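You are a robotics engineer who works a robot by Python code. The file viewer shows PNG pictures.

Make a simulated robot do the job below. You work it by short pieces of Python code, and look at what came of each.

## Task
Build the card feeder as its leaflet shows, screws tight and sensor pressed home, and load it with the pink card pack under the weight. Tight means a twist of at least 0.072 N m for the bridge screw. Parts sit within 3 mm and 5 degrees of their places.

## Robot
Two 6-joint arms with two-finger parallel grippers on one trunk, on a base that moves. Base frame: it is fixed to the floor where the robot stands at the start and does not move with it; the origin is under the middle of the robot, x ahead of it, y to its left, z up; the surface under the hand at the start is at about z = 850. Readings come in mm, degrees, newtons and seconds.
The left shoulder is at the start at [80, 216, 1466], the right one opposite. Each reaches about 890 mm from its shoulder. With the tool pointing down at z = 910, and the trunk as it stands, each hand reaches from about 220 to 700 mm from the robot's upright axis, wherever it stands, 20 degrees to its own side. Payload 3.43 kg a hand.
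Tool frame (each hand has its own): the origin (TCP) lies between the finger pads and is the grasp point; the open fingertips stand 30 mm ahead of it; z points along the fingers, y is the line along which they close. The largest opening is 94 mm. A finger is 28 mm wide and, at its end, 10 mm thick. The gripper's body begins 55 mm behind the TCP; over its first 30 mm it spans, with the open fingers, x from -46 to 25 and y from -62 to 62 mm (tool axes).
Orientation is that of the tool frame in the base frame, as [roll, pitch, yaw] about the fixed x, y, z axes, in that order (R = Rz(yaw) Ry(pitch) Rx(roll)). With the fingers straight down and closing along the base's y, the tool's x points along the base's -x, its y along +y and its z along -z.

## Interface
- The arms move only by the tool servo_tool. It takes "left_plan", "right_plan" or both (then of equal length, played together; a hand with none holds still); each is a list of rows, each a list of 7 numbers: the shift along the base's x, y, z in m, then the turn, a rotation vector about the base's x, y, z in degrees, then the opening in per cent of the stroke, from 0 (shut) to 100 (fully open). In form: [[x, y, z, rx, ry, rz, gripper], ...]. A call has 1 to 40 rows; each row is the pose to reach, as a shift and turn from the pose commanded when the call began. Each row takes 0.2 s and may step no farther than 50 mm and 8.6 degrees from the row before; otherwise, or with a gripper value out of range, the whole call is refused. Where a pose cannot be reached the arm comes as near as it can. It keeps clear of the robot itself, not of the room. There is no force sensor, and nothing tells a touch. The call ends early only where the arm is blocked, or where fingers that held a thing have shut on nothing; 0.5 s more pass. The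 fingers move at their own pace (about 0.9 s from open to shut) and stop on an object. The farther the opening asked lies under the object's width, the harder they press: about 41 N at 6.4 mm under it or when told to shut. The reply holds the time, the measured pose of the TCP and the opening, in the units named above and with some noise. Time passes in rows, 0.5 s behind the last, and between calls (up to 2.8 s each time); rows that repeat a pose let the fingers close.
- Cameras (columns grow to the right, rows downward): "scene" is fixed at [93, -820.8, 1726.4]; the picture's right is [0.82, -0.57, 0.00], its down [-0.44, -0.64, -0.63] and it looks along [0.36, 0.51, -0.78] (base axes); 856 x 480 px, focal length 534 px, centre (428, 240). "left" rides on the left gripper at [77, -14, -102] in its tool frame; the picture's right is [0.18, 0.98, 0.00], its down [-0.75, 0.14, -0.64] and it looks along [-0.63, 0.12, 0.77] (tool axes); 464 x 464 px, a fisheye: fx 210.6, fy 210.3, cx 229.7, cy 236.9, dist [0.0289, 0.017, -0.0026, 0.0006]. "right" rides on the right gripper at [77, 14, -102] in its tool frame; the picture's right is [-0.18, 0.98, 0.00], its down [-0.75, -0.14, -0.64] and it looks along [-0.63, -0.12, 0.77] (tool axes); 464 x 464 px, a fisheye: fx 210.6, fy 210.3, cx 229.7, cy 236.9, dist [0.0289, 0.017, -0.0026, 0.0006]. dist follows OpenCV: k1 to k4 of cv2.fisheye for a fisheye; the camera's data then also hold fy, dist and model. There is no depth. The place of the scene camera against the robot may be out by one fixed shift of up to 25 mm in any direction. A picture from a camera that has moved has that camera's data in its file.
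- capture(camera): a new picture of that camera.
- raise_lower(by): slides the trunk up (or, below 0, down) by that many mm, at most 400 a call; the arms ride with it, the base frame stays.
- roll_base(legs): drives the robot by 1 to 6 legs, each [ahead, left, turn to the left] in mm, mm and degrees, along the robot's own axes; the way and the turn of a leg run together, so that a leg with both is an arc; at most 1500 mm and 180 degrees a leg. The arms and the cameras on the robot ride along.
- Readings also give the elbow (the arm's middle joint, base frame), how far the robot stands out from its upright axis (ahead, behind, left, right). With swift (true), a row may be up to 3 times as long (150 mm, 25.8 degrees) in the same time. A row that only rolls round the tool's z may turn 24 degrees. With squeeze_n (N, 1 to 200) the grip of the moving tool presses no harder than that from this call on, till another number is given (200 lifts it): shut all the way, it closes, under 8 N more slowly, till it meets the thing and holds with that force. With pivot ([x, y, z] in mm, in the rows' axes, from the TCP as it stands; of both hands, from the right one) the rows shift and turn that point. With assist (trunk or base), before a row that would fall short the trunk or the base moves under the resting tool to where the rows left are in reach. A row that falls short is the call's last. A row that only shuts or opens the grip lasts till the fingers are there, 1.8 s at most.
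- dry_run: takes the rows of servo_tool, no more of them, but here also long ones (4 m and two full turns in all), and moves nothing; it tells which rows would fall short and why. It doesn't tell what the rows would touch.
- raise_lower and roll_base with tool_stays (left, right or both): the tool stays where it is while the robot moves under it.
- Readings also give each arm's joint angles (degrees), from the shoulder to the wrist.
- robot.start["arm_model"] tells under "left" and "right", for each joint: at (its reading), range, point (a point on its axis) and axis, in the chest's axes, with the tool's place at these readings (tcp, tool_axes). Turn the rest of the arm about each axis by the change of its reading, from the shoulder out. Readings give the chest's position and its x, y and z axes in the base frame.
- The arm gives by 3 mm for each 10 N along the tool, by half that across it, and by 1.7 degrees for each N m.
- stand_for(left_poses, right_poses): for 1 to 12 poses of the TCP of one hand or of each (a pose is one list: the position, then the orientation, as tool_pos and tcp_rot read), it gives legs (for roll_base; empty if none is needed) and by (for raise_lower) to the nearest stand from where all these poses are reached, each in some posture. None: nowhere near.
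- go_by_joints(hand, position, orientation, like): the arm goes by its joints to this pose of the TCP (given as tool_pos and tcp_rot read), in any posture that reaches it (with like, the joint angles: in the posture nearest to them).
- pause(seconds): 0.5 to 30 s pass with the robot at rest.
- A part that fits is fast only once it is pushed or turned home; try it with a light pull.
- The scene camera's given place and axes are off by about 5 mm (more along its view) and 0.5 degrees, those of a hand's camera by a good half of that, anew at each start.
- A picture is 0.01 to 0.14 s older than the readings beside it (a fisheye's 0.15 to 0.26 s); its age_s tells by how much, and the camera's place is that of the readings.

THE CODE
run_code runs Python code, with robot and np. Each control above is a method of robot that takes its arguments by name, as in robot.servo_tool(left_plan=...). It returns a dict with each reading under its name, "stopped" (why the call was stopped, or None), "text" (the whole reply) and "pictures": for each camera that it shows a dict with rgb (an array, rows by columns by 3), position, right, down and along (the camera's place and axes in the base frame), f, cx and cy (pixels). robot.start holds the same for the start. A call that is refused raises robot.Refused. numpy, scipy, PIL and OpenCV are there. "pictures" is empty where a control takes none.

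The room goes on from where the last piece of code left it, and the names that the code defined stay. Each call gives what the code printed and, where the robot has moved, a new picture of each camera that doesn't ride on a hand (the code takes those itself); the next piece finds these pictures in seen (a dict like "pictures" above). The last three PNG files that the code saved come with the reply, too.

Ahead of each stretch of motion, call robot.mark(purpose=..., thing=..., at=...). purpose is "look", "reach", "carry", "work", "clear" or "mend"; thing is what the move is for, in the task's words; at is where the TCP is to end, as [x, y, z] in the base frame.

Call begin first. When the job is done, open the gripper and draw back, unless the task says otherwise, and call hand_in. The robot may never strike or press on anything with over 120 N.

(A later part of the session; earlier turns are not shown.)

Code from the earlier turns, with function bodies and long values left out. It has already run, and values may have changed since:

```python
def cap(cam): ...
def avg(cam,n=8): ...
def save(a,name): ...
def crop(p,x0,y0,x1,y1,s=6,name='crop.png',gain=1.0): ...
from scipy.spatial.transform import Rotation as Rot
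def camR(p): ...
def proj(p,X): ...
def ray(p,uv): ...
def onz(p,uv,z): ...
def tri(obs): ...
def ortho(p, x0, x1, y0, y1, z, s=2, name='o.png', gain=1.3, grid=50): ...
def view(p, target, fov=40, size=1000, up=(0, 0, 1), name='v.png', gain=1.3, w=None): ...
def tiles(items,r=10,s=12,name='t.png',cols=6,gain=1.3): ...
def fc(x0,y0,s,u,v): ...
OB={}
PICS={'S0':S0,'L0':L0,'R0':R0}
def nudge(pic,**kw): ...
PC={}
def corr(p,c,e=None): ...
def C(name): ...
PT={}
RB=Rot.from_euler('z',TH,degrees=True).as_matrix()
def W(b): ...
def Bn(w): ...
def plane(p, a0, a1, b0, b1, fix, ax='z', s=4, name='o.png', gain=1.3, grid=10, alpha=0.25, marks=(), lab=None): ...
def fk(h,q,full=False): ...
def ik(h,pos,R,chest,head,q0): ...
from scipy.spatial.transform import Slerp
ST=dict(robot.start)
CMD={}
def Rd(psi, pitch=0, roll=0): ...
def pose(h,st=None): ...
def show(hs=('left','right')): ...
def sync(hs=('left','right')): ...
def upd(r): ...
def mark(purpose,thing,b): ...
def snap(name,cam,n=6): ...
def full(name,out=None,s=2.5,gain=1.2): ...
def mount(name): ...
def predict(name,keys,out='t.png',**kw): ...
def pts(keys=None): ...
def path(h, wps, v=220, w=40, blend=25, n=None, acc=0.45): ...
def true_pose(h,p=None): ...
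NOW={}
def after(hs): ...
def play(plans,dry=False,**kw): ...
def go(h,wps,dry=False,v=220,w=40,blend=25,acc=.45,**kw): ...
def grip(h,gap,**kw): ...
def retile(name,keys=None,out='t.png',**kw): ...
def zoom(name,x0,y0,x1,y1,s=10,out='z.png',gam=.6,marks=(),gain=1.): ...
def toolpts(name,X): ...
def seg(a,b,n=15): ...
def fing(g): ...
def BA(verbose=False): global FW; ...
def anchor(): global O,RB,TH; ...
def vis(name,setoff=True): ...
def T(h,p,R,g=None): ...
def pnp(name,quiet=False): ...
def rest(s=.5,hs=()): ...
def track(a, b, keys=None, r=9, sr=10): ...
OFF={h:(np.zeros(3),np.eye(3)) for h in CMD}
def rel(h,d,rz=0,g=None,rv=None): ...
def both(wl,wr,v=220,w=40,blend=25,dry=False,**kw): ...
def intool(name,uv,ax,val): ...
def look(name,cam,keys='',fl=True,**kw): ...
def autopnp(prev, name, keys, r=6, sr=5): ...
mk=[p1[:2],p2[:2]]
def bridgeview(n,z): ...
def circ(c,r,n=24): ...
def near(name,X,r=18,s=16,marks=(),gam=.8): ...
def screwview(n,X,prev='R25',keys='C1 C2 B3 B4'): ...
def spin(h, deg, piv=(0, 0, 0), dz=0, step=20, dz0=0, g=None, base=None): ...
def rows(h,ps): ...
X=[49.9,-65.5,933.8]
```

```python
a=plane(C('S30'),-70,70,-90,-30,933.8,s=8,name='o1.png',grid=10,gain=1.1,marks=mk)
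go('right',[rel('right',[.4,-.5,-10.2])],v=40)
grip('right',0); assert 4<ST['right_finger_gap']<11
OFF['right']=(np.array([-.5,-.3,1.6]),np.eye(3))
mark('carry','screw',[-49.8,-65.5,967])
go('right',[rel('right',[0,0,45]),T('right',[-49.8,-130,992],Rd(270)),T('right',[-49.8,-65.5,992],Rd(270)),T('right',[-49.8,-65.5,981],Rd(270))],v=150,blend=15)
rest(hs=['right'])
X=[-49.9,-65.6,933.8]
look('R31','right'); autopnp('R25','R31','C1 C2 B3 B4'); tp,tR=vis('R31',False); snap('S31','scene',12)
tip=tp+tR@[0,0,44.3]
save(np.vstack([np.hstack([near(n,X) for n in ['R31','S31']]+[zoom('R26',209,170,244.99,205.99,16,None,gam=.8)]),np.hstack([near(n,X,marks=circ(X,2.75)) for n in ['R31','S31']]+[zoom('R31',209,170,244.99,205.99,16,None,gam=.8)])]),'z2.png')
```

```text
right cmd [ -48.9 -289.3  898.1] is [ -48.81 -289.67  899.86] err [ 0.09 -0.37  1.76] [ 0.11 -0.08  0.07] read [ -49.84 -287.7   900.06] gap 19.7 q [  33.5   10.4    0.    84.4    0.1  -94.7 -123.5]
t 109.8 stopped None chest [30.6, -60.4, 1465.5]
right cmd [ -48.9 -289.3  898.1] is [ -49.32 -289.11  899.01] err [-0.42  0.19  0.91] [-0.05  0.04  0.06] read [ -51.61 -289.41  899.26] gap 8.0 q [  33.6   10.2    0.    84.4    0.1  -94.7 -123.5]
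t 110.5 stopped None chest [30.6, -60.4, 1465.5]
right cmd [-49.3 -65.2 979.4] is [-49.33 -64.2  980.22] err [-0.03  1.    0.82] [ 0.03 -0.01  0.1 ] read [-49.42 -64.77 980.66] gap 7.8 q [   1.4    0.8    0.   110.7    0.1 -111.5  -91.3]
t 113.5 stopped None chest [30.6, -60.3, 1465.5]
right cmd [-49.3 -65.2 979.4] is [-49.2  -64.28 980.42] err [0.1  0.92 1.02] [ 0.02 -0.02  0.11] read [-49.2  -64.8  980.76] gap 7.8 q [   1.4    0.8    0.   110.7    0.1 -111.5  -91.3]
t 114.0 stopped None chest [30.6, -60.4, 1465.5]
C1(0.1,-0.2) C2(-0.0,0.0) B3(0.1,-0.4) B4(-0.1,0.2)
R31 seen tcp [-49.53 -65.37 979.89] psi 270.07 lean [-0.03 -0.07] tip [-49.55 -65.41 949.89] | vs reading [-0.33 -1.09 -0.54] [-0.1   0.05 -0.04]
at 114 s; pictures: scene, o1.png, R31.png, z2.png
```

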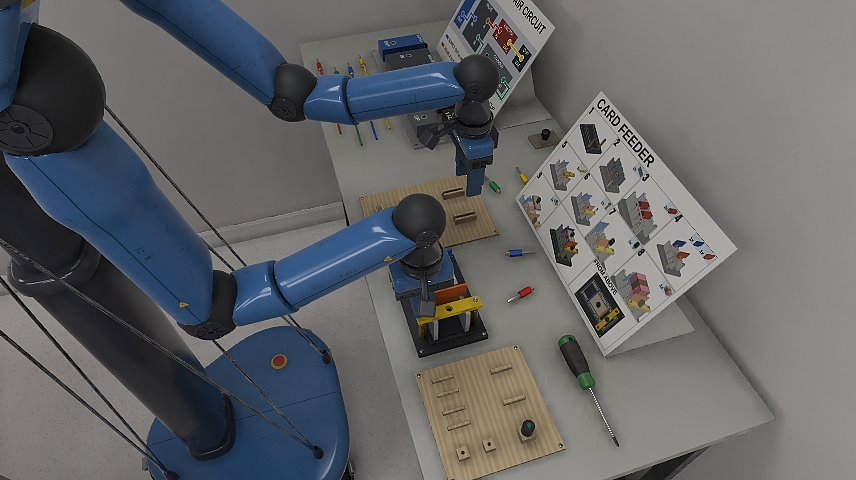

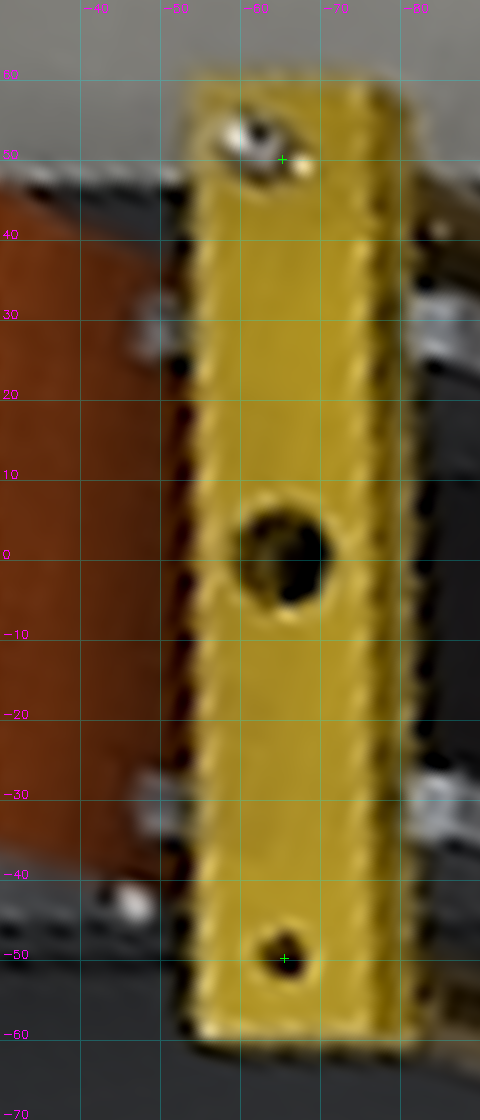

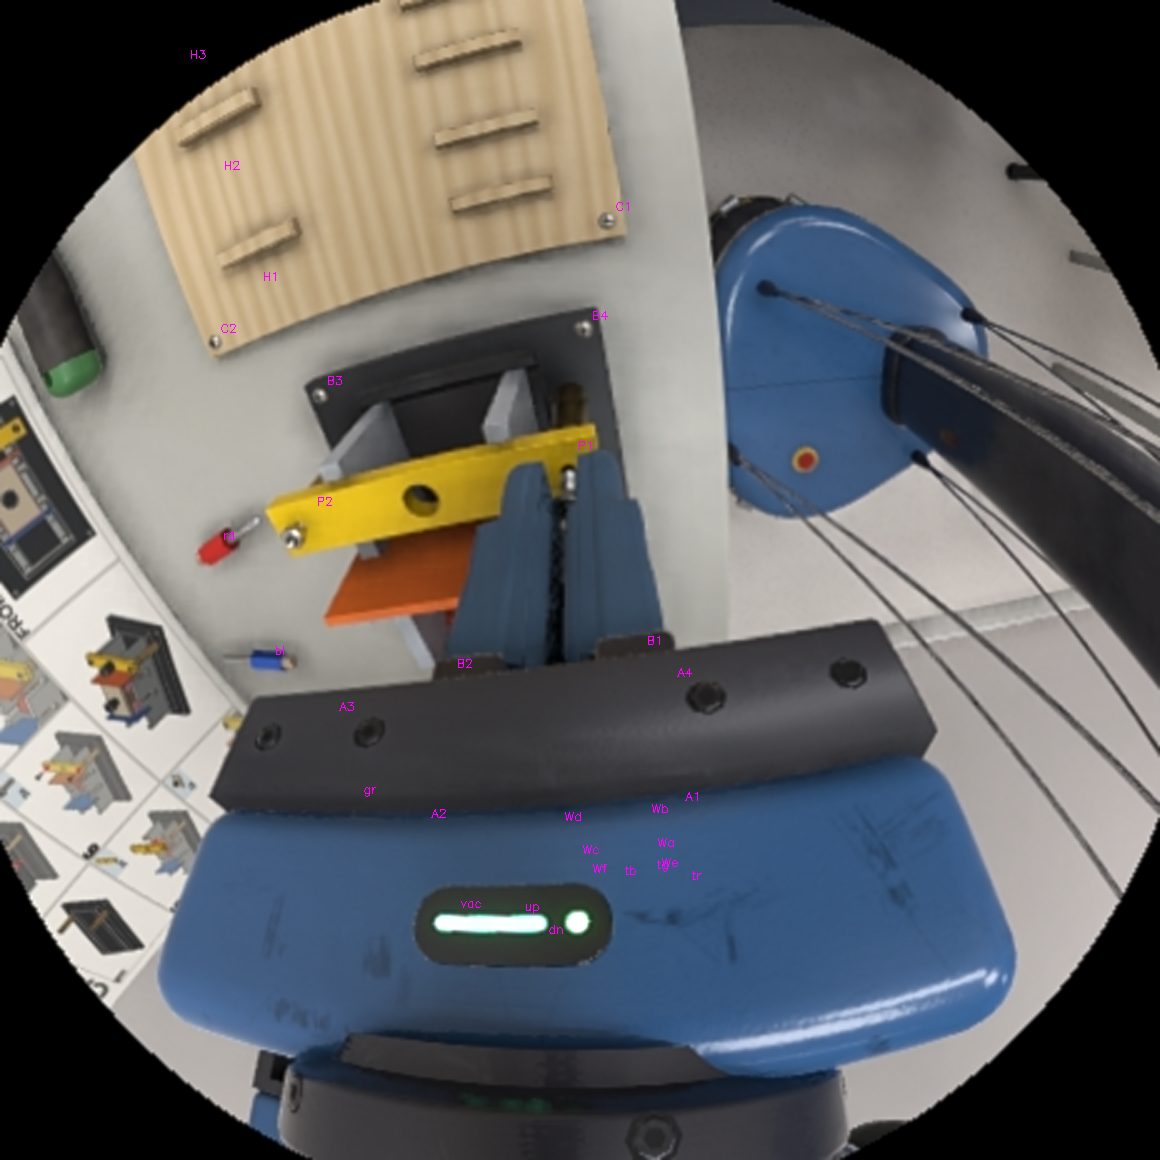

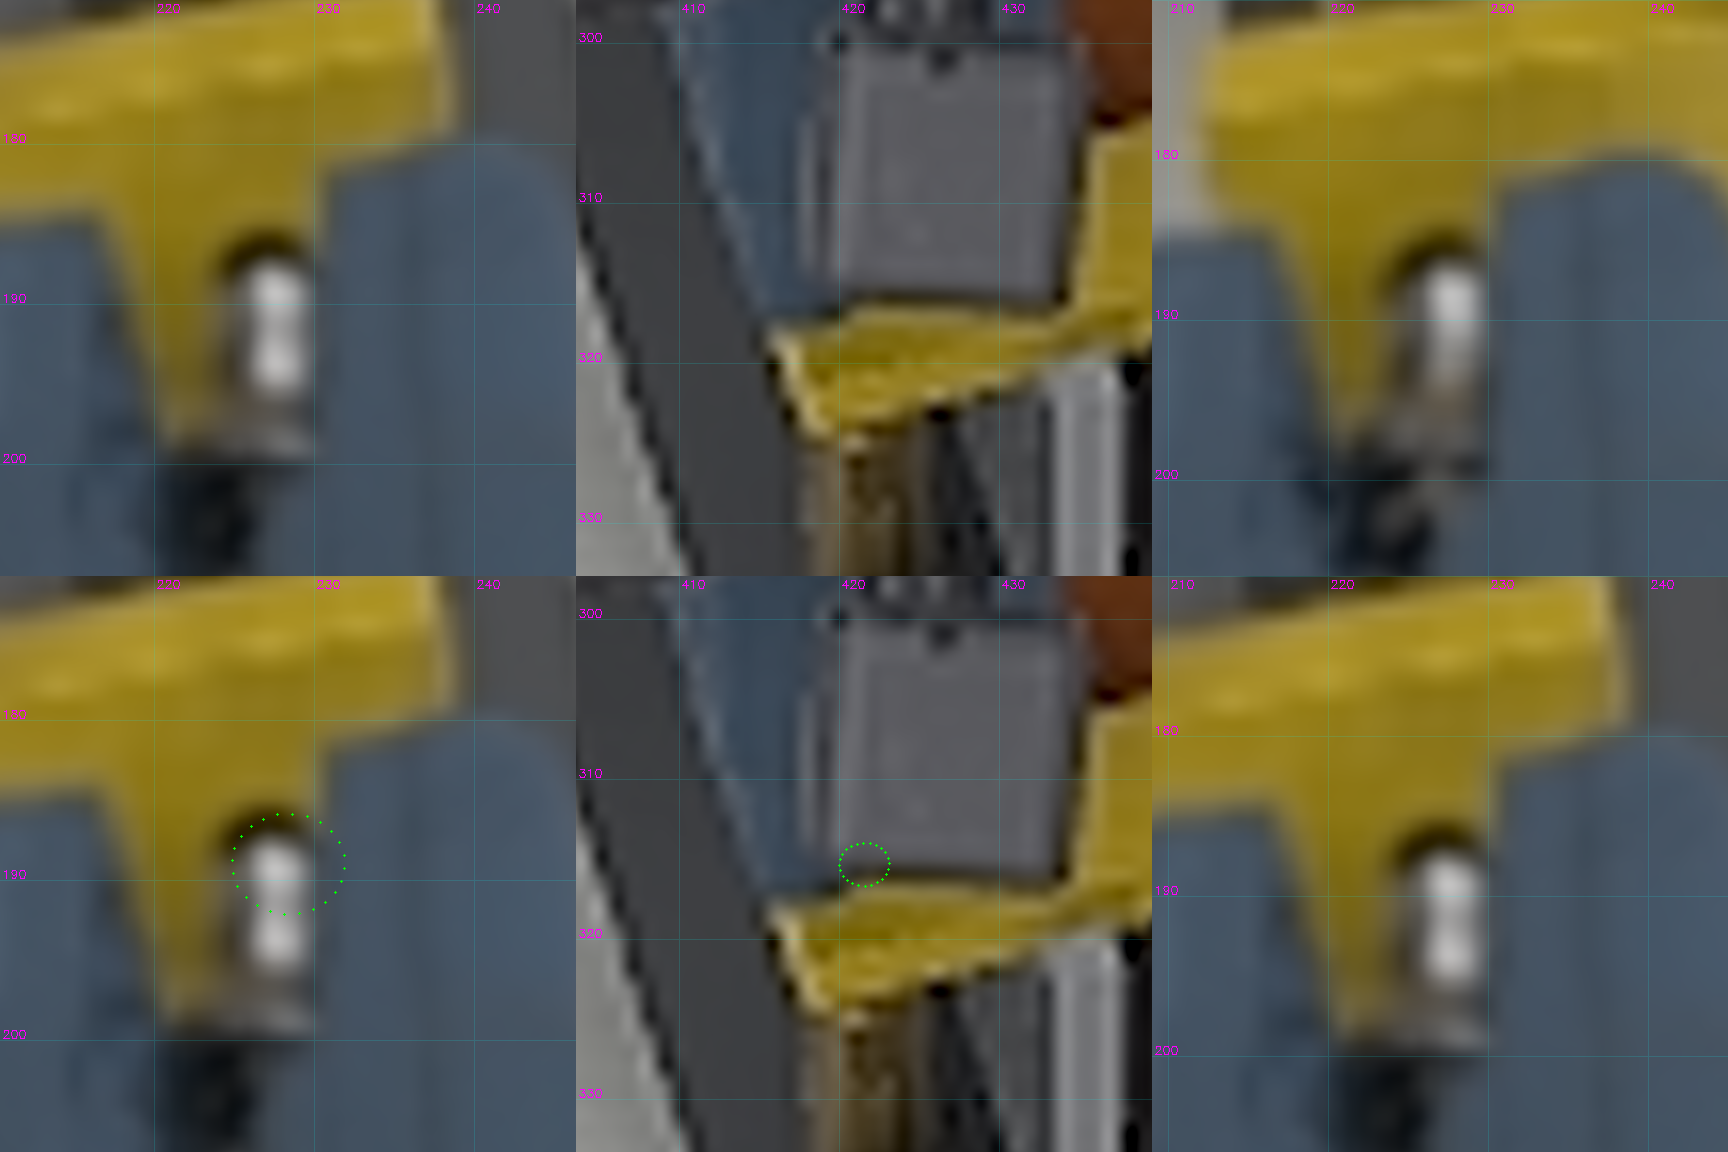

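```python
go('right',[rel('right',[0,0,-13.2])],v=15)
assert NOW['right'][0][2]<969.5
mark('work','screw',[-49.8,-65.5,965.5])
play({'right':spin('right',-250,piv=(.2,0,0),dz=-.6,dz0=-2.)})
go('right',[rel('right',[0,0,4.4])],v=15)
rest(hs=['right']); look('R32','right'); autopnp('R28','R32','B2 B3 C2 C3'); _=vis('R32',False)
```

```text
right cmd [-49.3 -65.2 966.2] is [-50.1  -65.07 968.02] err [-0.8   0.13  1.82] [ 0.01 -0.14  0.09] read [-50.37 -64.75 966.56] gap 7.8 q [   1.4    0.3    0.   108.9    0.1 -109.1  -91.4]
t 115.8 stopped None chest [30.9, -60.1, 1465.5]
right cmd [-49.49 -65.47 963.6 ] is [-49.07 -65.17 965.37] err [0.42 0.3  1.77] [ 0.04 -0.29 -0.02] read [-50.41 -64.97 965.56] gap 7.8 q [   1.3    0.1    0.   108.8   -0.1 -108.7  158.8]
t 118.9 stopped None chest [30.9, -60.5, 1465.5]
right cmd [-49.49 -65.47 968.  ] is [-49.07 -65.24 965.44] err [ 0.42  0.23 -2.56] [ 0.06 -0.23  0.1 ] read [-50.38 -65.07 965.56] gap 7.8 q [   1.3    0.     0.   109.    -0.1 -108.8  158.7]
t 119.7 stopped None chest [30.7, -60.7, 1463.6]
right cmd [-49.49 -65.47 968.  ] is [-49.03 -65.18 965.46] err [ 0.46  0.29 -2.54] [ 0.07 -0.21  0.16] read [-50.38 -65.07 965.56] gap 7.8 q [   1.3    0.     0.   109.    -0.1 -108.8  158.7]
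t 120.2 stopped None chest [30.7, -60.7, 1463.7]
B2(-0.0,-0.3) B3(-0.1,0.8) C2(0.1,0.1)
R32 seen tcp [-49.45 -65.85 965.52] psi 19.90 lean [ 0.2  -0.06] tip [-49.34 -65.88 935.52] | vs reading [-0.42 -0.66  0.06] [-0.13  0.02 -0.26]
at 120 s; pictures: scene, R32.png
```

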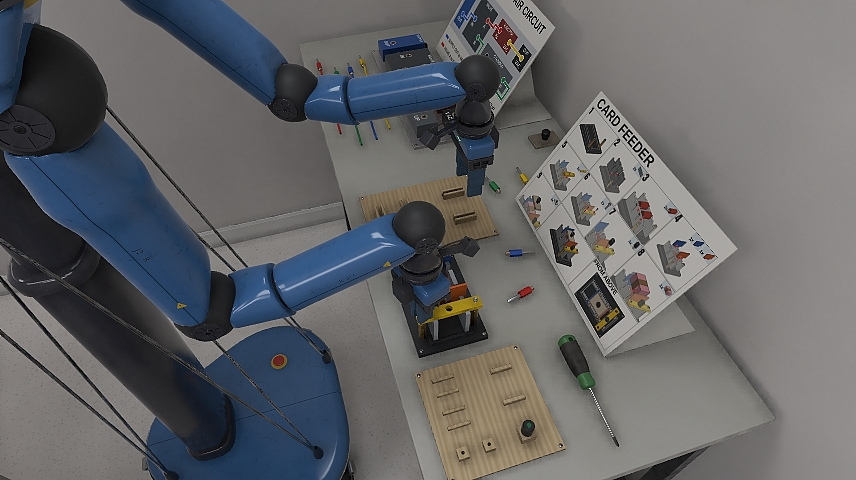

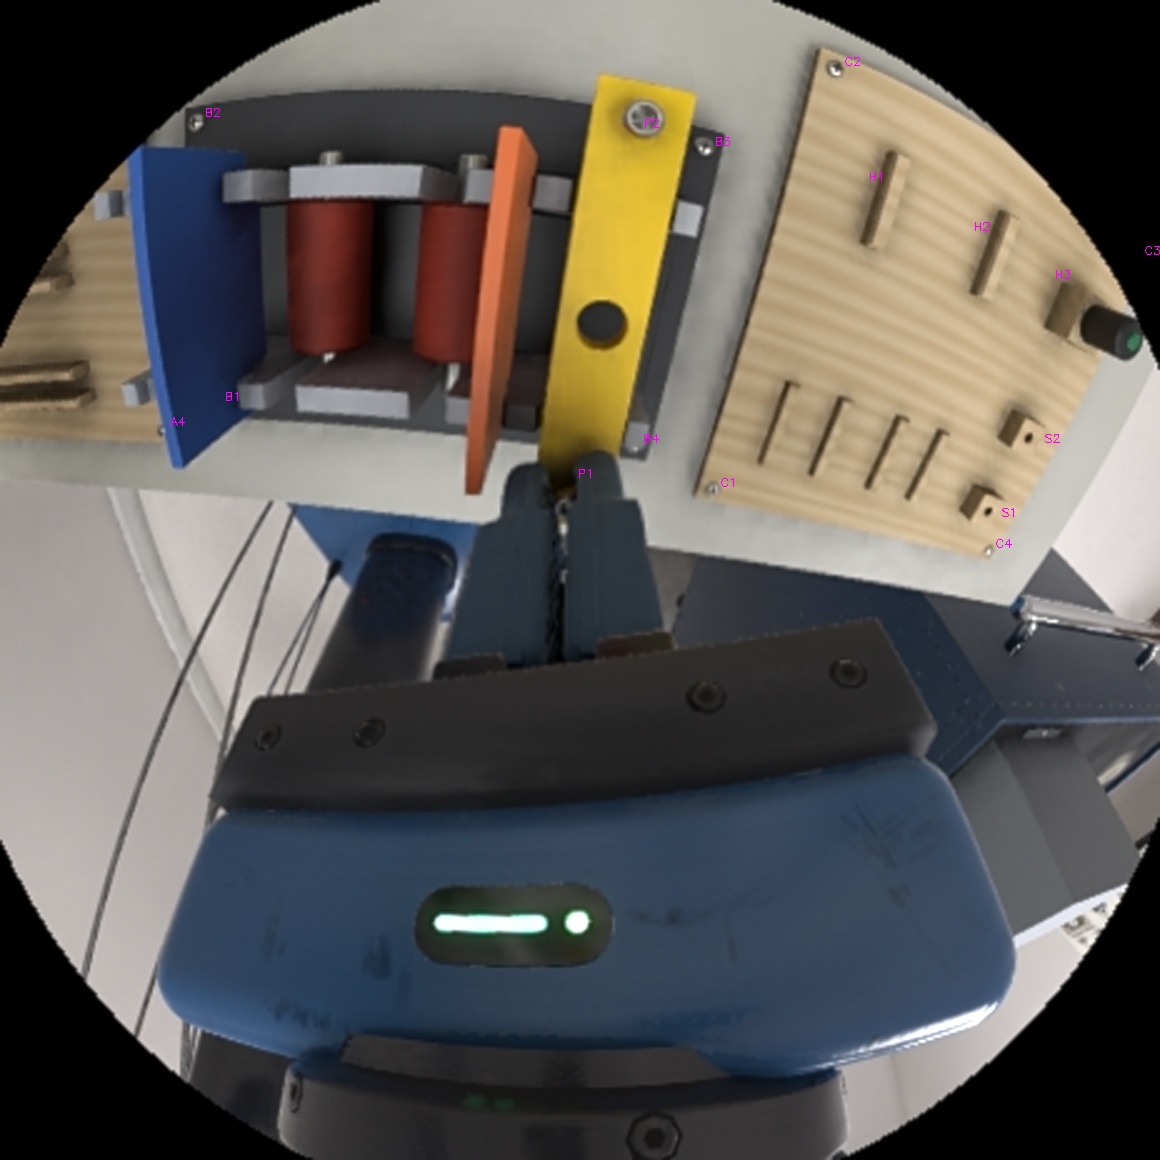

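```python
snap('R32b','right',24); PC['R32b']=PC['R32']
a=[plane(C(n),38,62,-77,-53,940.5,s=20,name=None,grid=5,gain=1.3,marks=mk) for n in ['R32b','R31','S30']]
save(np.hstack(a),'o1.png')
_=zoom('R30',0,180,45,215,20,'z2.png',gam=.6)
tipX,e=tri([(C('R23'),(34.2,176.6)),(C('R14'),fc(0,0,2.5,215,280)),(C('S1'),fc(400,320,6,1313,762)),(C('R30'),fc(0,0,2.5,23,474))]); print(Bn(tipX),e)
nk,e=tri([(C('R23'),fc(0,0,2.5,193,627)),(C('R14'),fc(0,0,2.5,297,493)),(C('S1'),fc(400,320,6,1137,408)),(C('R30'),fc(0,0,2.5,127,645))]); print(Bn(nk),e)
LC=[]
for uvs in [[('S1',(605.5,356)),('L1',fc(0,0,2.5,205,400)),('R25',fc(0,0,2.5,108,258))],[('S1',(515,199)),('L1',fc(0,0,2.5,670,463)),('L19',fc(0,0,2.5,633,585))],[('S1',(737.5,248.5)),('L1',fc(0,0,2.5,84,737))]]:
    x,e=tri([(C(n),uv) for n,uv in uvs]); print('leaflet',Bn(x),np.array(e).ravel())
```

```text
[ 198.82 -351.9   852.34] [array([ 0.18, -0.27]), array([-0.14, -0.1 ]), array([-0.09, -0.36]), array([-0.13, -0.13])]
[ 197.64 -249.14  861.79] [array([-0.58, -0.05]), array([ 0.12, -0.21]), array([-0.24, -0.33]), array([ 0.18, -0.17])]
leaflet [ 256.95 -201.52  853.44] [-1.03  0.5   0.    0.7  -0.41  0.08]
leaflet [259.91 219.1  849.88] [-0.31  0.07 -0.23  0.37  0.1  -0.08]
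leaflet [ 406.33 -202.86 1113.44] [-0.37  0.47  0.05  0.46]
at 120 s; pictures: o1.png, z2.png
```

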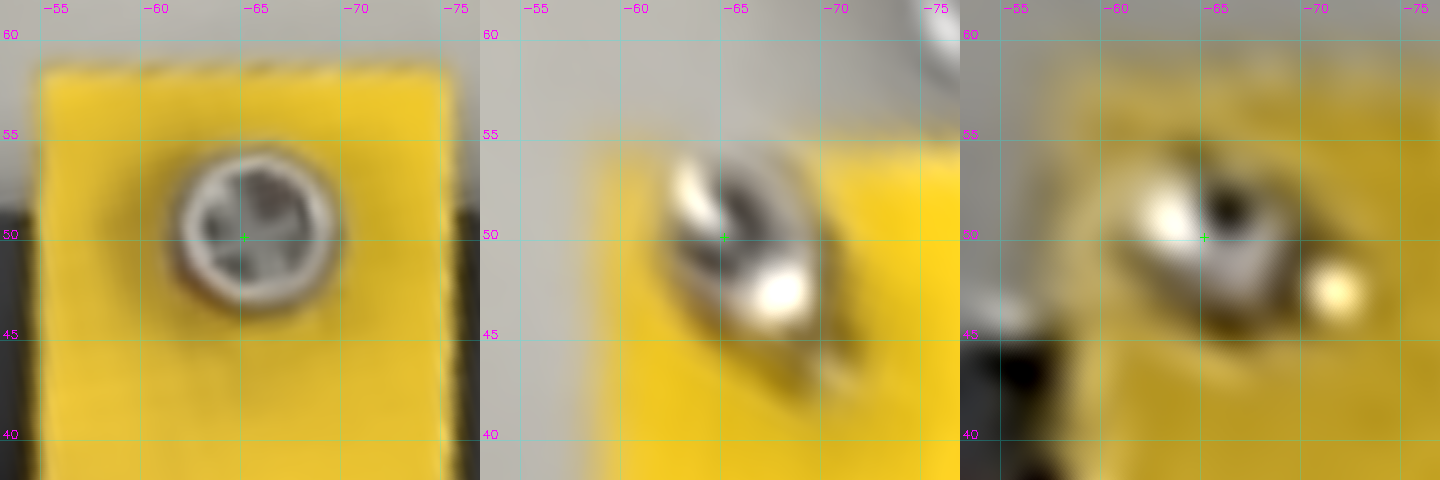

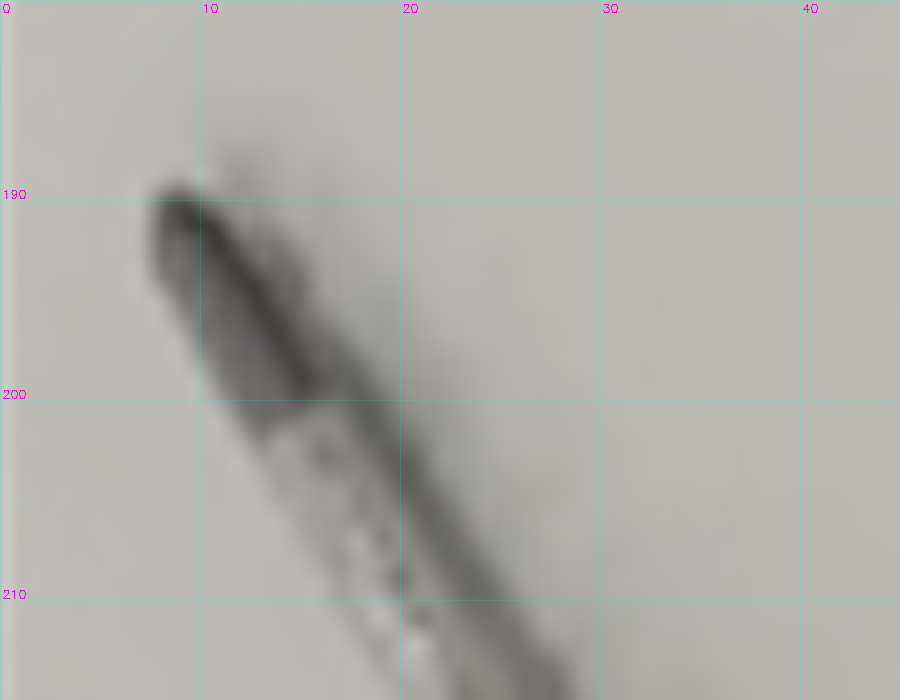

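```python
def ikb(h,p,R,dz=0,q0=None):
    ch=np.array(ST['chest position'])+[0,0,dz]; ax=np.array(ST['chest axes']); hd=np.degrees(np.arctan2(ax[0][1],ax[0][0]))
    return ik(h,W(p),RB@R,ch,hd,ST[h+'_joint angles'] if q0 is None else q0)
def Rh(al,tilt=0): return Rot.from_euler('z',al-90,degrees=True).as_matrix()@Rot.from_euler('x',90+tilt,degrees=True).as_matrix()@Rd(90)
q,e=ikb('right',[197.5,-235,883],Rd(90),-125,[16,50,0,30,0,-80,74]); print(q,e)
q,e=ikb('right',[197.5,-235,1043],Rd(90),35,q); print(q,e)
sl=Slerp([0,1],Rot.from_matrix([Rd(90),Rh(35,-5)]))
for f in np.linspace(.2,1,5):
    q,e=ikb('right',np.array([197.5,-235,1043])*(1-f)+f*np.array([104,8,1064]),sl(f).as_matrix(),35,q); print(f,q,e)
print(ikb('right',[-40,-150,990],Rh(60,-5),35,q))
for p,ps in [([120,20,1190],305),([120,20,1115],305),([50,-65,1140],290),([50,-65,1098],290),([-50,-65,1125],290)]: print(p,ikb('left',p,Rd(ps),35,[-40,50,0,50,0,-100,150]))
wl=[([120,20,1155],Rd(305),56)]
wr=[rel('right',[0,0,24]),T('right',[20,-130,1000],Rd(40),46),T('right',[197.5,-235,1030],Rd(90))]
_=both(wl,wr,dry=True,blend=10)
```

```text
[ 16.68  52.48   0.    33.39   0.01 -85.88  73.4 ] 3.7306861867037064e-13
[ 16.68  52.48   0.    33.39   0.01 -85.88  73.4 ] 3.7306861867037064e-13
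0.2 [ 18.5   38.92   0.    58.12  17.06 -92.7   81.96] 7.300610096395012e-13
0.4 [ 19.74  27.86   0.    72.97  33.25 -89.41  91.67] 2.346538040428036e-13
0.6000000000000001 [ 19.51  16.96   0.    82.92  48.09 -79.01  98.64] 5.948885468412467e-13
0.8 [ 16.49   6.59   0.    88.28  63.39 -63.07 100.07] 5.708488273701017e-13
1.0 [  8.88  -1.71   0.    88.66  85.95 -43.72  90.82] 5.384008608162697e-13
(array([  46.33,    7.64,    0.  ,   63.64,   79.81, -103.65,   69.35]), np.float64(2.95238458775023e-13))
[120, 20, 1190] (array([ -34.3 ,   55.24,    0.  ,   54.46,    0.  , -109.7 ,  159.22]), np.float64(6.575461632799117e-13))
[120, 20, 1115] (array([-34.3 ,  52.71,   0.  ,  45.92,  -0.  , -98.64, 159.22]), np.float64(4.1179425843870277e-13))
[50, -65, 1140] (array([ -44.33,   53.07,    0.  ,   49.7 ,    0.  , -102.78,  154.25]), np.float64(1.8736363599609936e-13))
[50, -65, 1098] (array([-44.33,  52.53,   0.  ,  43.24,   0.  , -95.77, 154.25]), np.float64(4.651371859654497e-13))
[-50, -65, 1125] (array([ -51.45,   38.79,    0.  ,   74.27,    0.  , -113.06,  161.38]), np.float64(4.581722207644175e-12))
every row is in reach
at 120 s; pictures: scene
```

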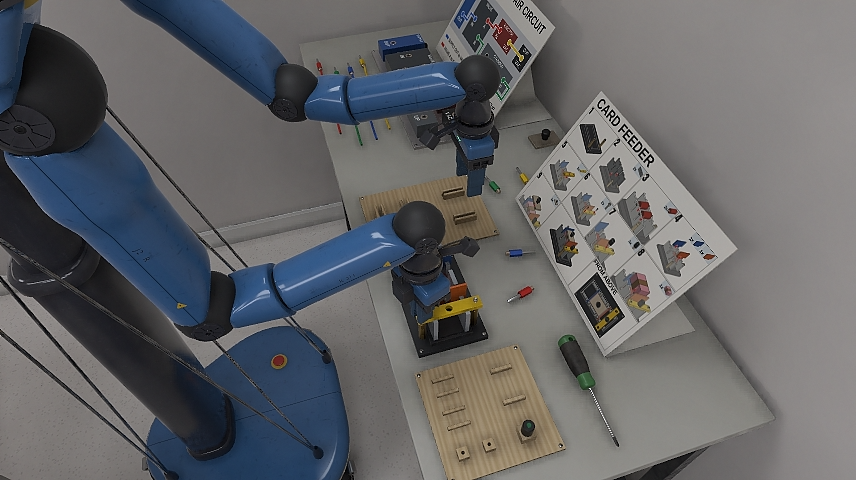

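```python
mark('clear','screw',[-50,-65,990])
go('right',[rel('right',[0,0,-3.6],g=14)])
wr=[rel('right',[0,0,26]),T('right',[20,-130,1000],Rd(40),46),T('right',[197.5,-235,1035],Rd(90))]
mark('reach','screwdriver',[197.5,-235,884])
both(wl,wr,blend=10,w=42)
def trunk(by,**kw):
    z0=ST['chest position'][2]; upd(robot.raise_lower(by=by,**kw))
    for h in CMD: CMD[h]=(CMD[h][0]+[0,0,by],CMD[h][1])
    after(['left','right'])
trunk(-120)
rest(hs=['left','right'])
look('R33','right','C2 C3 C1 C4 B3 B2 B4'); look('L33','left')
```

```text
right cmd [-49.49 -65.47 964.4 ] is [-49.56 -65.04 965.42] err [-0.07  0.43  1.02] [ 0.07 -0.24  0.16] read [-50.88 -64.81 965.56] gap 13.6 q [   1.3    0.1    0.   108.8   -0.1 -108.7  158.7]
t 121.0 stopped None chest [29.8, -59.8, 1465.6]
left cmd [ 120.   20. 1155.] is [ 118.52   20.55 1156.97] err [-1.48  0.55  1.97] [0.18 0.24 0.01] read [ 121.46   19.49 1155.36] gap 55.7 q [ -34.3   55.5    0.    53.8   -0.1 -109.6  159.2]
right cmd [ 198.  -234.7 1033.4] is [ 197.11 -233.92 1033.77] err [-0.89  0.78  0.37] [0.03 0.19 0.06] read [ 197.47 -235.04 1033.96] gap 45.7 q [ 16.6  51.5   0.   39.9  -0.1 -91.7  73.5]
t 125.0 stopped None chest [29.9, -60.0, 1465.5]
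left cmd [ 120.   20. 1035.] is [ 119.43   20.39 1036.33] err [-0.57  0.39  1.33] [ 0.11  0.18 -0.2 ] read [ 119.85   19.61 1035.96] gap 55.7 q [ -34.3   55.6    0.    53.7    0.  -109.6  159. ]
right cmd [ 198.  -234.7  913.4] is [ 197.89 -234.7   914.09] err [-0.11 -0.    0.69] [-0.01  0.36 -0.08] read [ 196.85 -234.39  915.36] gap 45.7 q [ 16.6  51.5   0.   40.1  -0.1 -91.9  73.6]
t 126.9 stopped None chest [28.6, -60.4, 1344.9]
left cmd [ 120.   20. 1035.] is [ 118.91   20.22 1036.28] err [-1.09  0.22  1.28] [ 0.21  0.14 -0.14] read [ 120.28   19.22 1035.36] gap 55.7 q [ -34.3   55.6    0.    53.7    0.  -109.5  159. ]
right cmd [ 198.  -234.7  913.4] is [ 197.33 -232.67  915.72] err [-0.67  2.03  2.32] [ 0.    0.23 -0.04] read [ 197.38 -234.43  914.86] gap 45.7 q [ 16.5  51.5   0.   40.1  -0.1 -91.9  73.6]
t 127.5 stopped None chest [30.3, -60.9, 1344.7]
at 127 s; pictures: scene, R33.png, t_R33.png, L33.png
```

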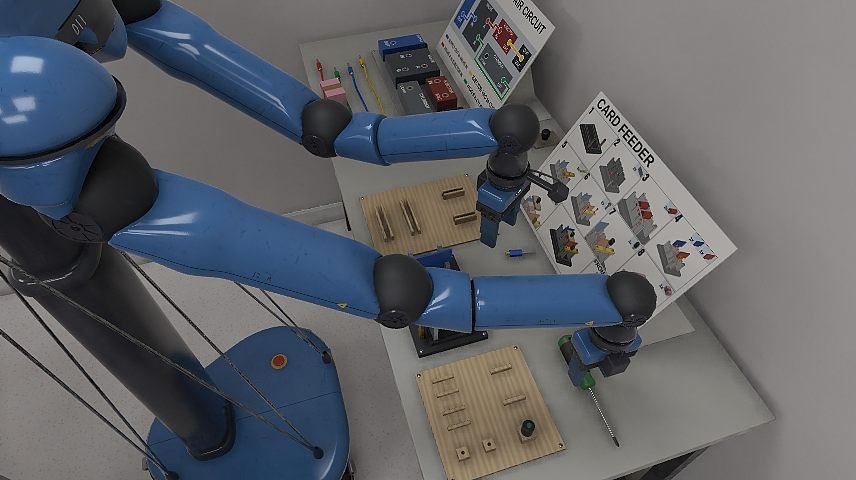

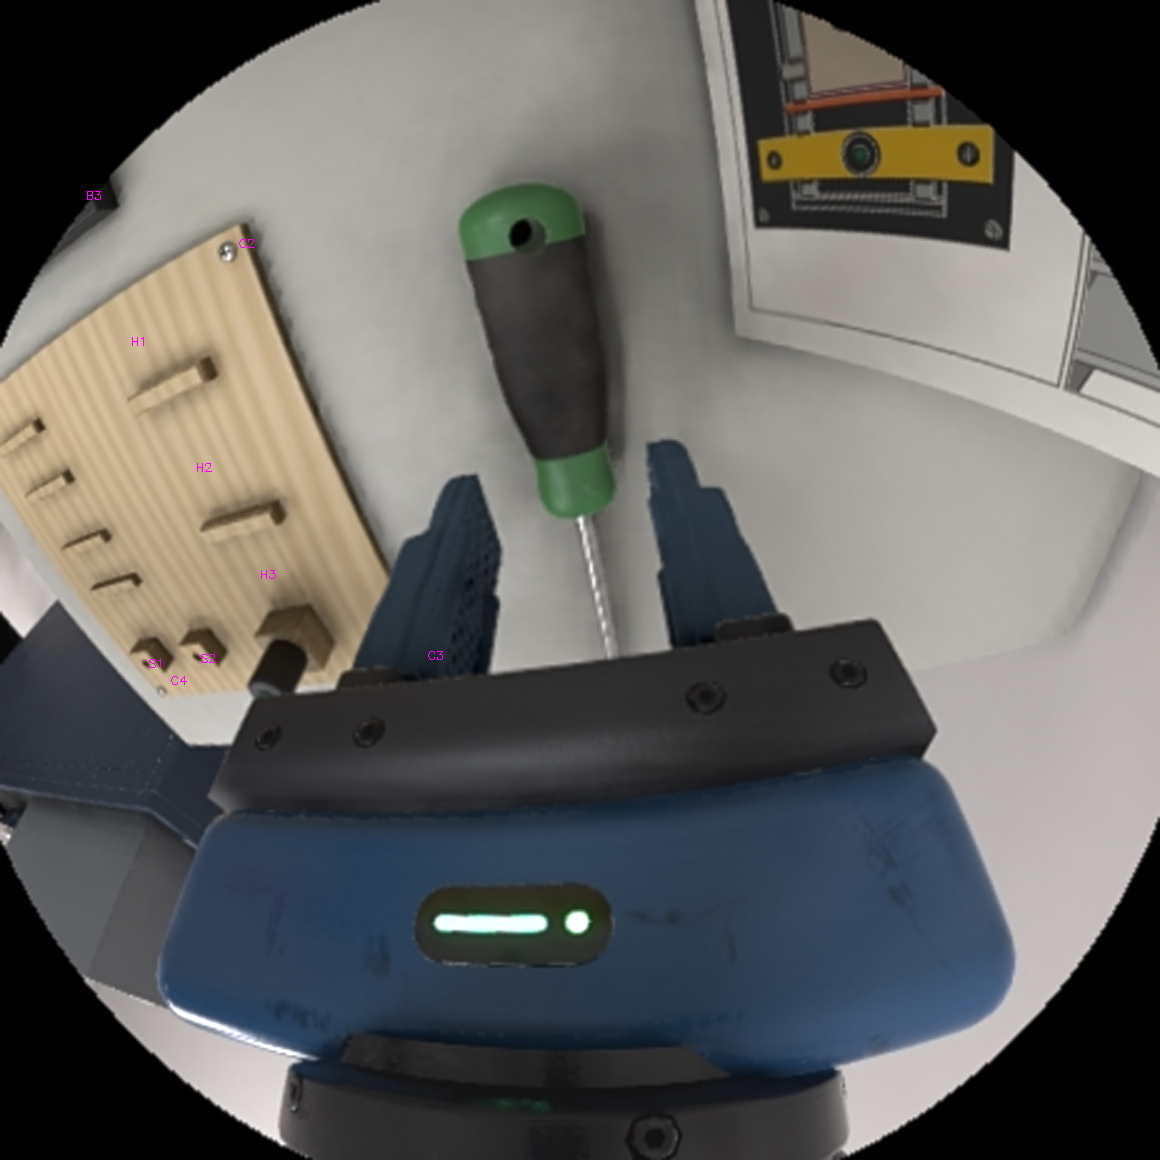

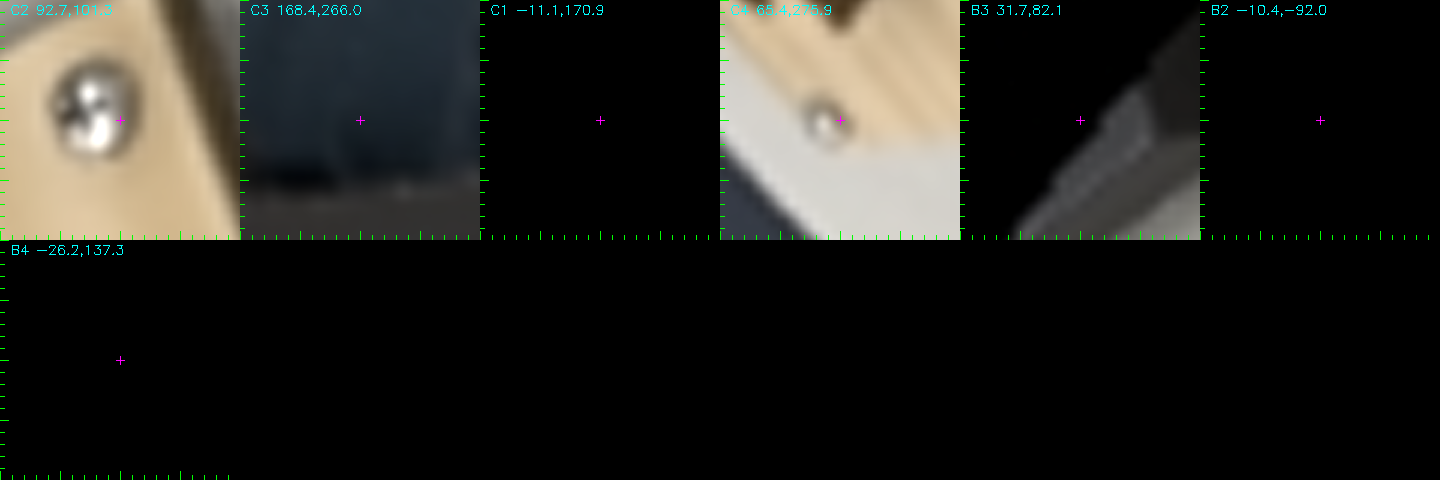

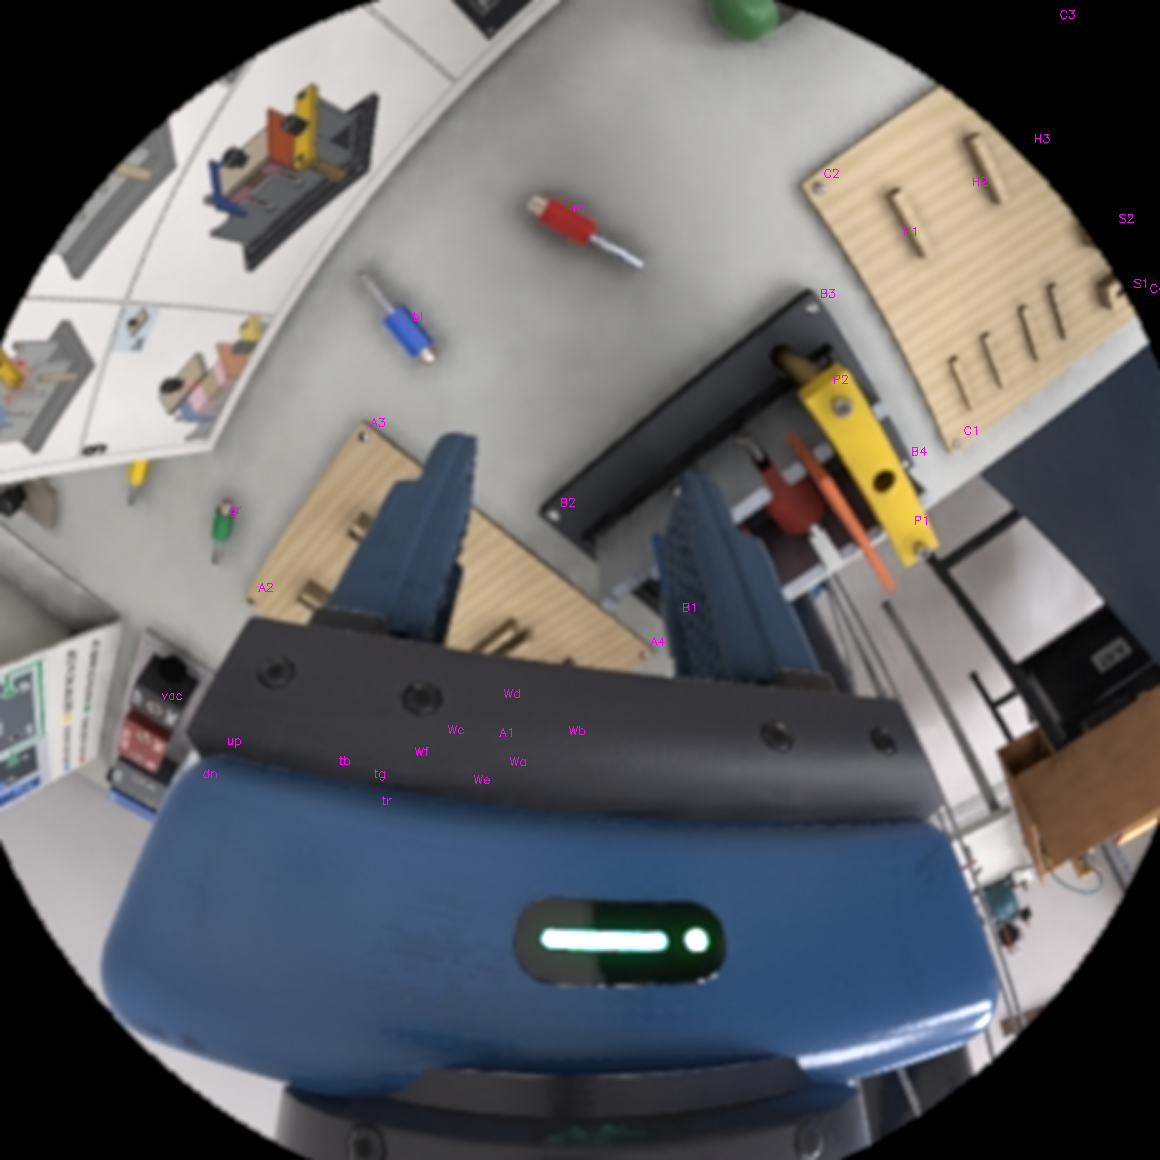

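```python
nudge('R33',C2=(-2.1,-.8),C4=(-1.1,.1),C3=None,C1=None,B3=None,B2=None,B4=None); pnp('R33'); _=vis('R33',False)
a=plane(C('R33'),170,225,-310,-135,866,s=9,name='o1.png',grid=10,gain=1.1)
v=view(C('L33'),W([290,90,900]),60,w=1500,name='v3.png',gain=1.1)
predict('L33','A3 B2 B3 C2 C1 A4'.split())
print(go('right',[rel('right',[0,0,-31])],dry=True)['text'])
```

```text
C2(0.3,0.1) C4(0.0,-0.1)
R33 seen tcp [ 198.11 -233.62  915.04] psi 89.99 lean [-0.14 -0.05] tip [ 198.04 -233.65  885.04] | vs reading [ 0.78 -0.95 -0.68] [-0.05 -0.08  0.03]
every row is in reach
every row is in reach
at 127 s; pictures: scene, o1.png, v3.png, t.png
```

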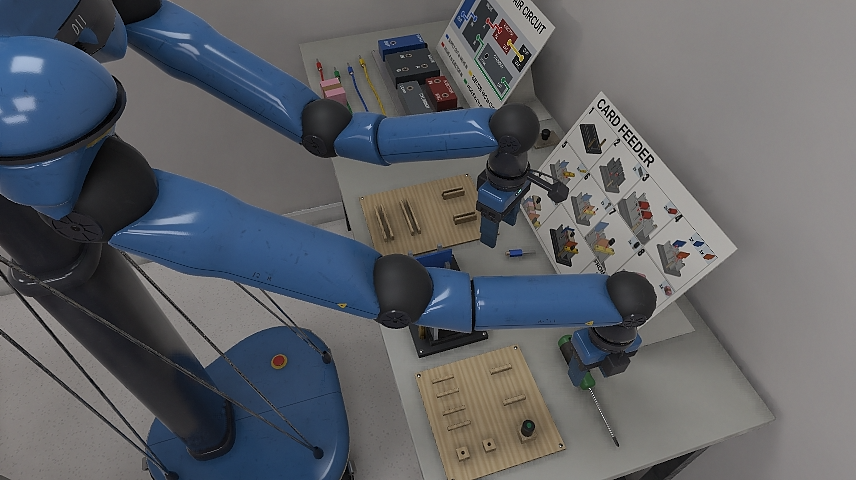

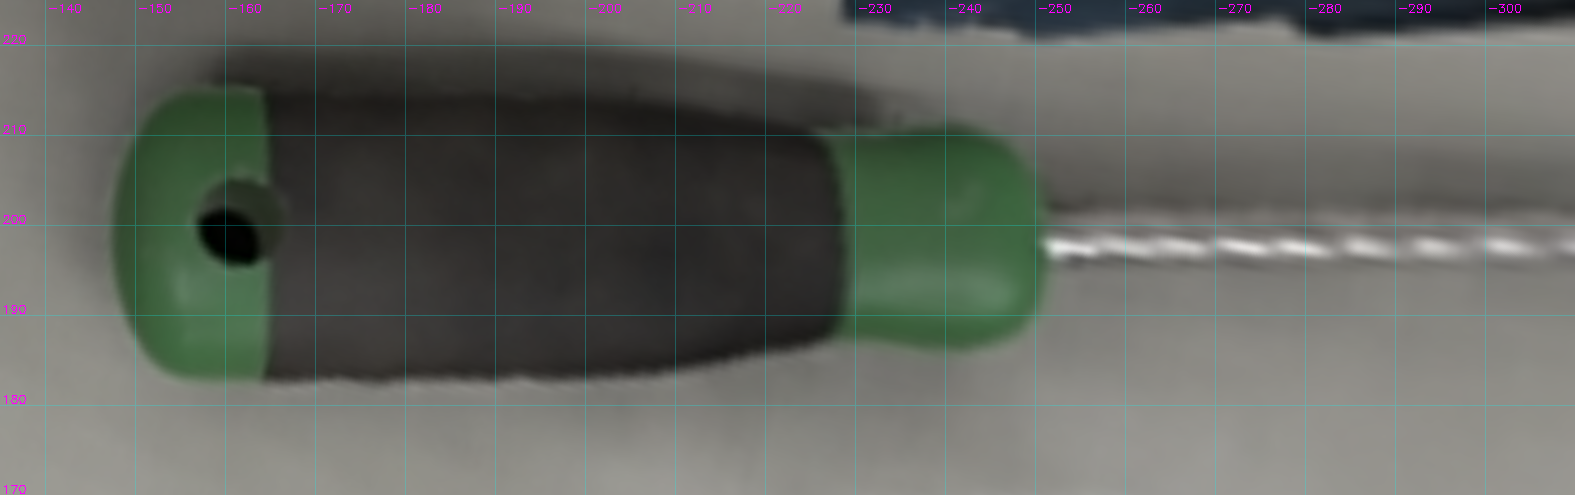

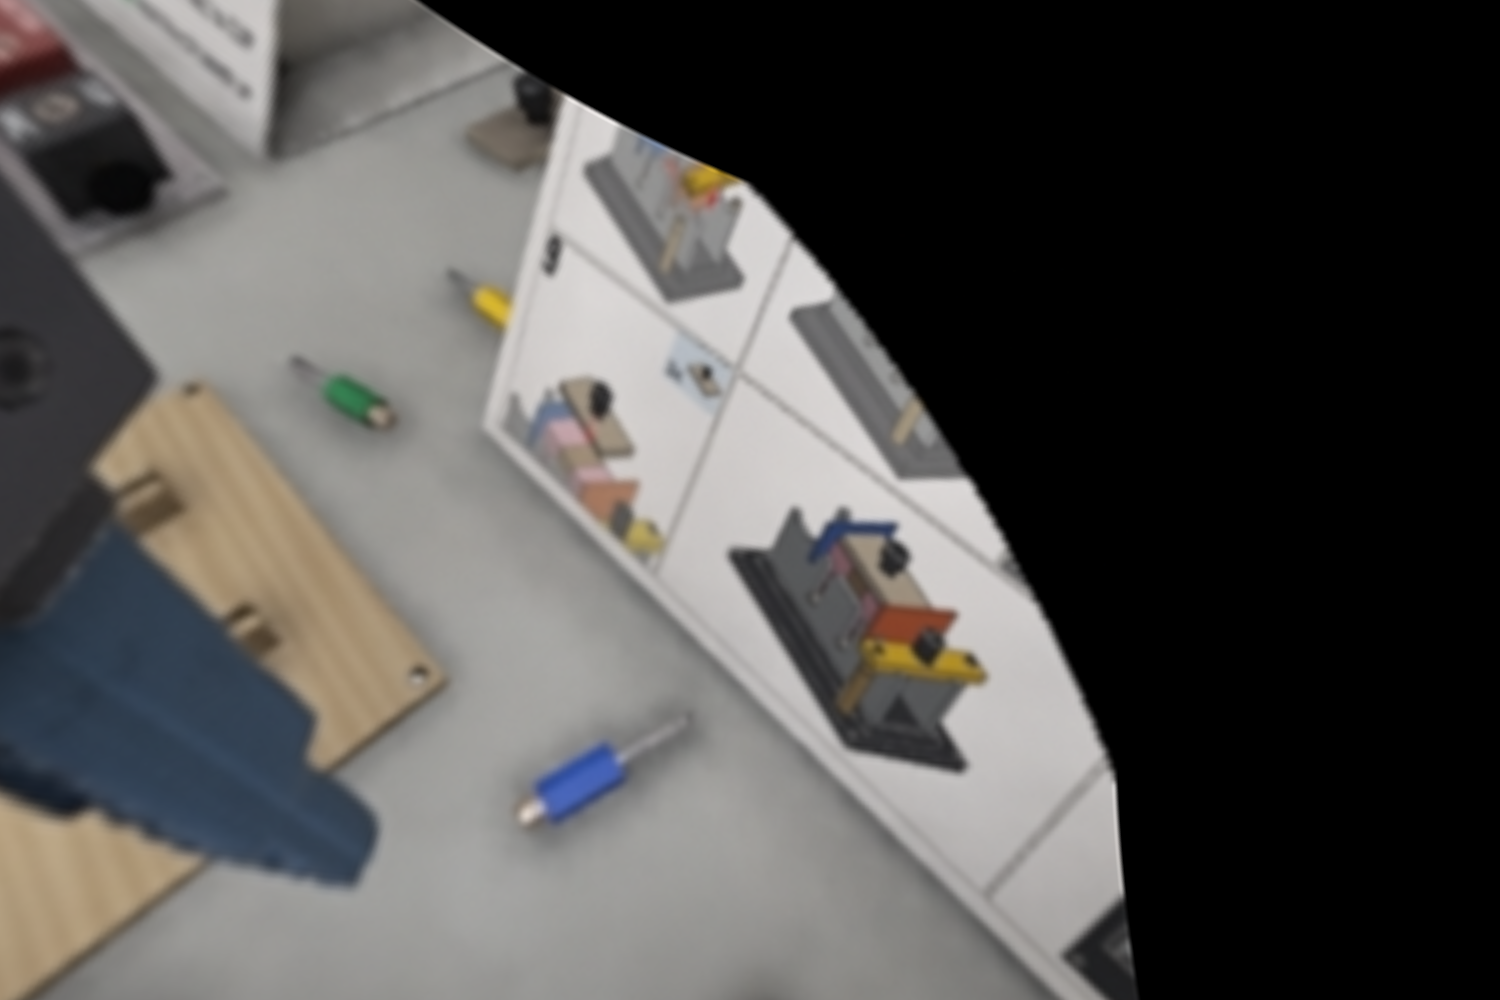

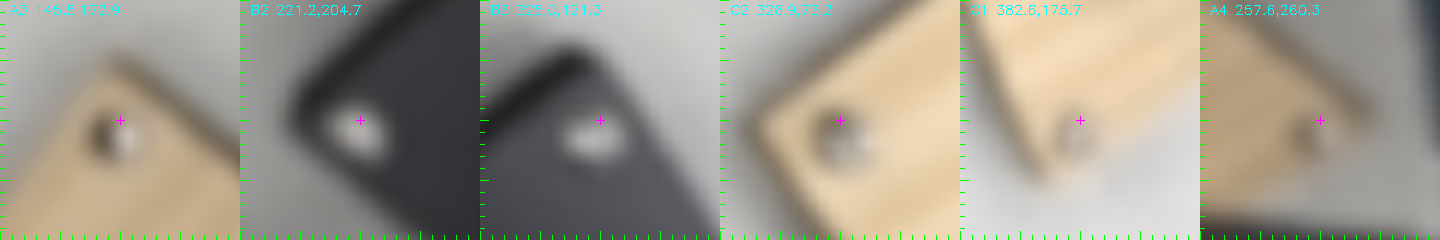

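```python
nudge('L33',A3=(-.4,1.4),B2=(-.2,1.3),B3=(-.5,1.5),C2=(.1,1.7),C1=(-.3,1.4),A4=(-.5,1.3)); pnp('L33'); _=vis('L33',False)
go('right',[rel('right',[.6,-.3,-31.5])],v=70)
PICK=(CMD['right'][0].copy(),CMD['right'][1].copy())
grip('right',0); print(ST['right_finger_gap']); assert 18<ST['right_finger_gap']<34
look('R34','right')
mark('carry','screwdriver',[104,8,1064])
trunk(157)
look('R35','right')
```

```text
A3(0.2,-0.1) B2(-0.1,0.0) B3(0.3,-0.0) C2(-0.3,-0.2) C1(-0.0,-0.1) A4(0.2,-0.1)
L33 seen tcp [ 119.67   19.12 1035.53] psi 304.94 lean [-0.03  0.09] tip [ 119.65   19.16 1005.53] | vs reading [ 0.76 -1.1  -0.75] [-0.13 -0.1   0.08]
right cmd [ 198.6 -235.   881.9] is [ 198.62 -233.77  883.27] err [0.02 1.23 1.37] [ 0.03  0.21 -0.07] read [ 198.41 -233.37  882.76] gap 45.7 q [ 16.6  53.7   0.   30.   -0.1 -83.9  73.6]
t 128.7 stopped None chest [30.2, -60.8, 1344.7]
right cmd [ 198.6 -235.   881.9] is [ 198.13 -233.75  883.16] err [-0.47  1.25  1.26] [ 0.05  0.26 -0.08] read [ 197.97 -233.3   882.66] gap 26.9 q [ 16.6  53.6   0.   30.3  -0.1 -84.1  73.6]
t 129.7 stopped None chest [30.3, -60.9, 1344.7]
26.9
left cmd [ 120.   20. 1192.] is [ 119.34   20.18 1190.79] err [-0.66  0.18 -1.21] [ 0.19  0.19 -0.12] read [ 120.16   19.29 1190.16] gap 55.7 q [ -34.3   55.6    0.    53.6    0.  -109.4  159. ]
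right cmd [ 198.6 -235.  1038.9] is [ 198.21 -234.56 1039.53] err [-0.39  0.44  0.63] [-0.01  0.24 -0.11] read [ 197.17 -235.76 1039.26] gap 26.8 q [ 16.6  53.6   0.   30.   -0.1 -83.8  73.5]
t 132.4 stopped None chest [30.9, -60.6, 1502.6]
at 132 s; pictures: scene, R34.png, R35.png
```

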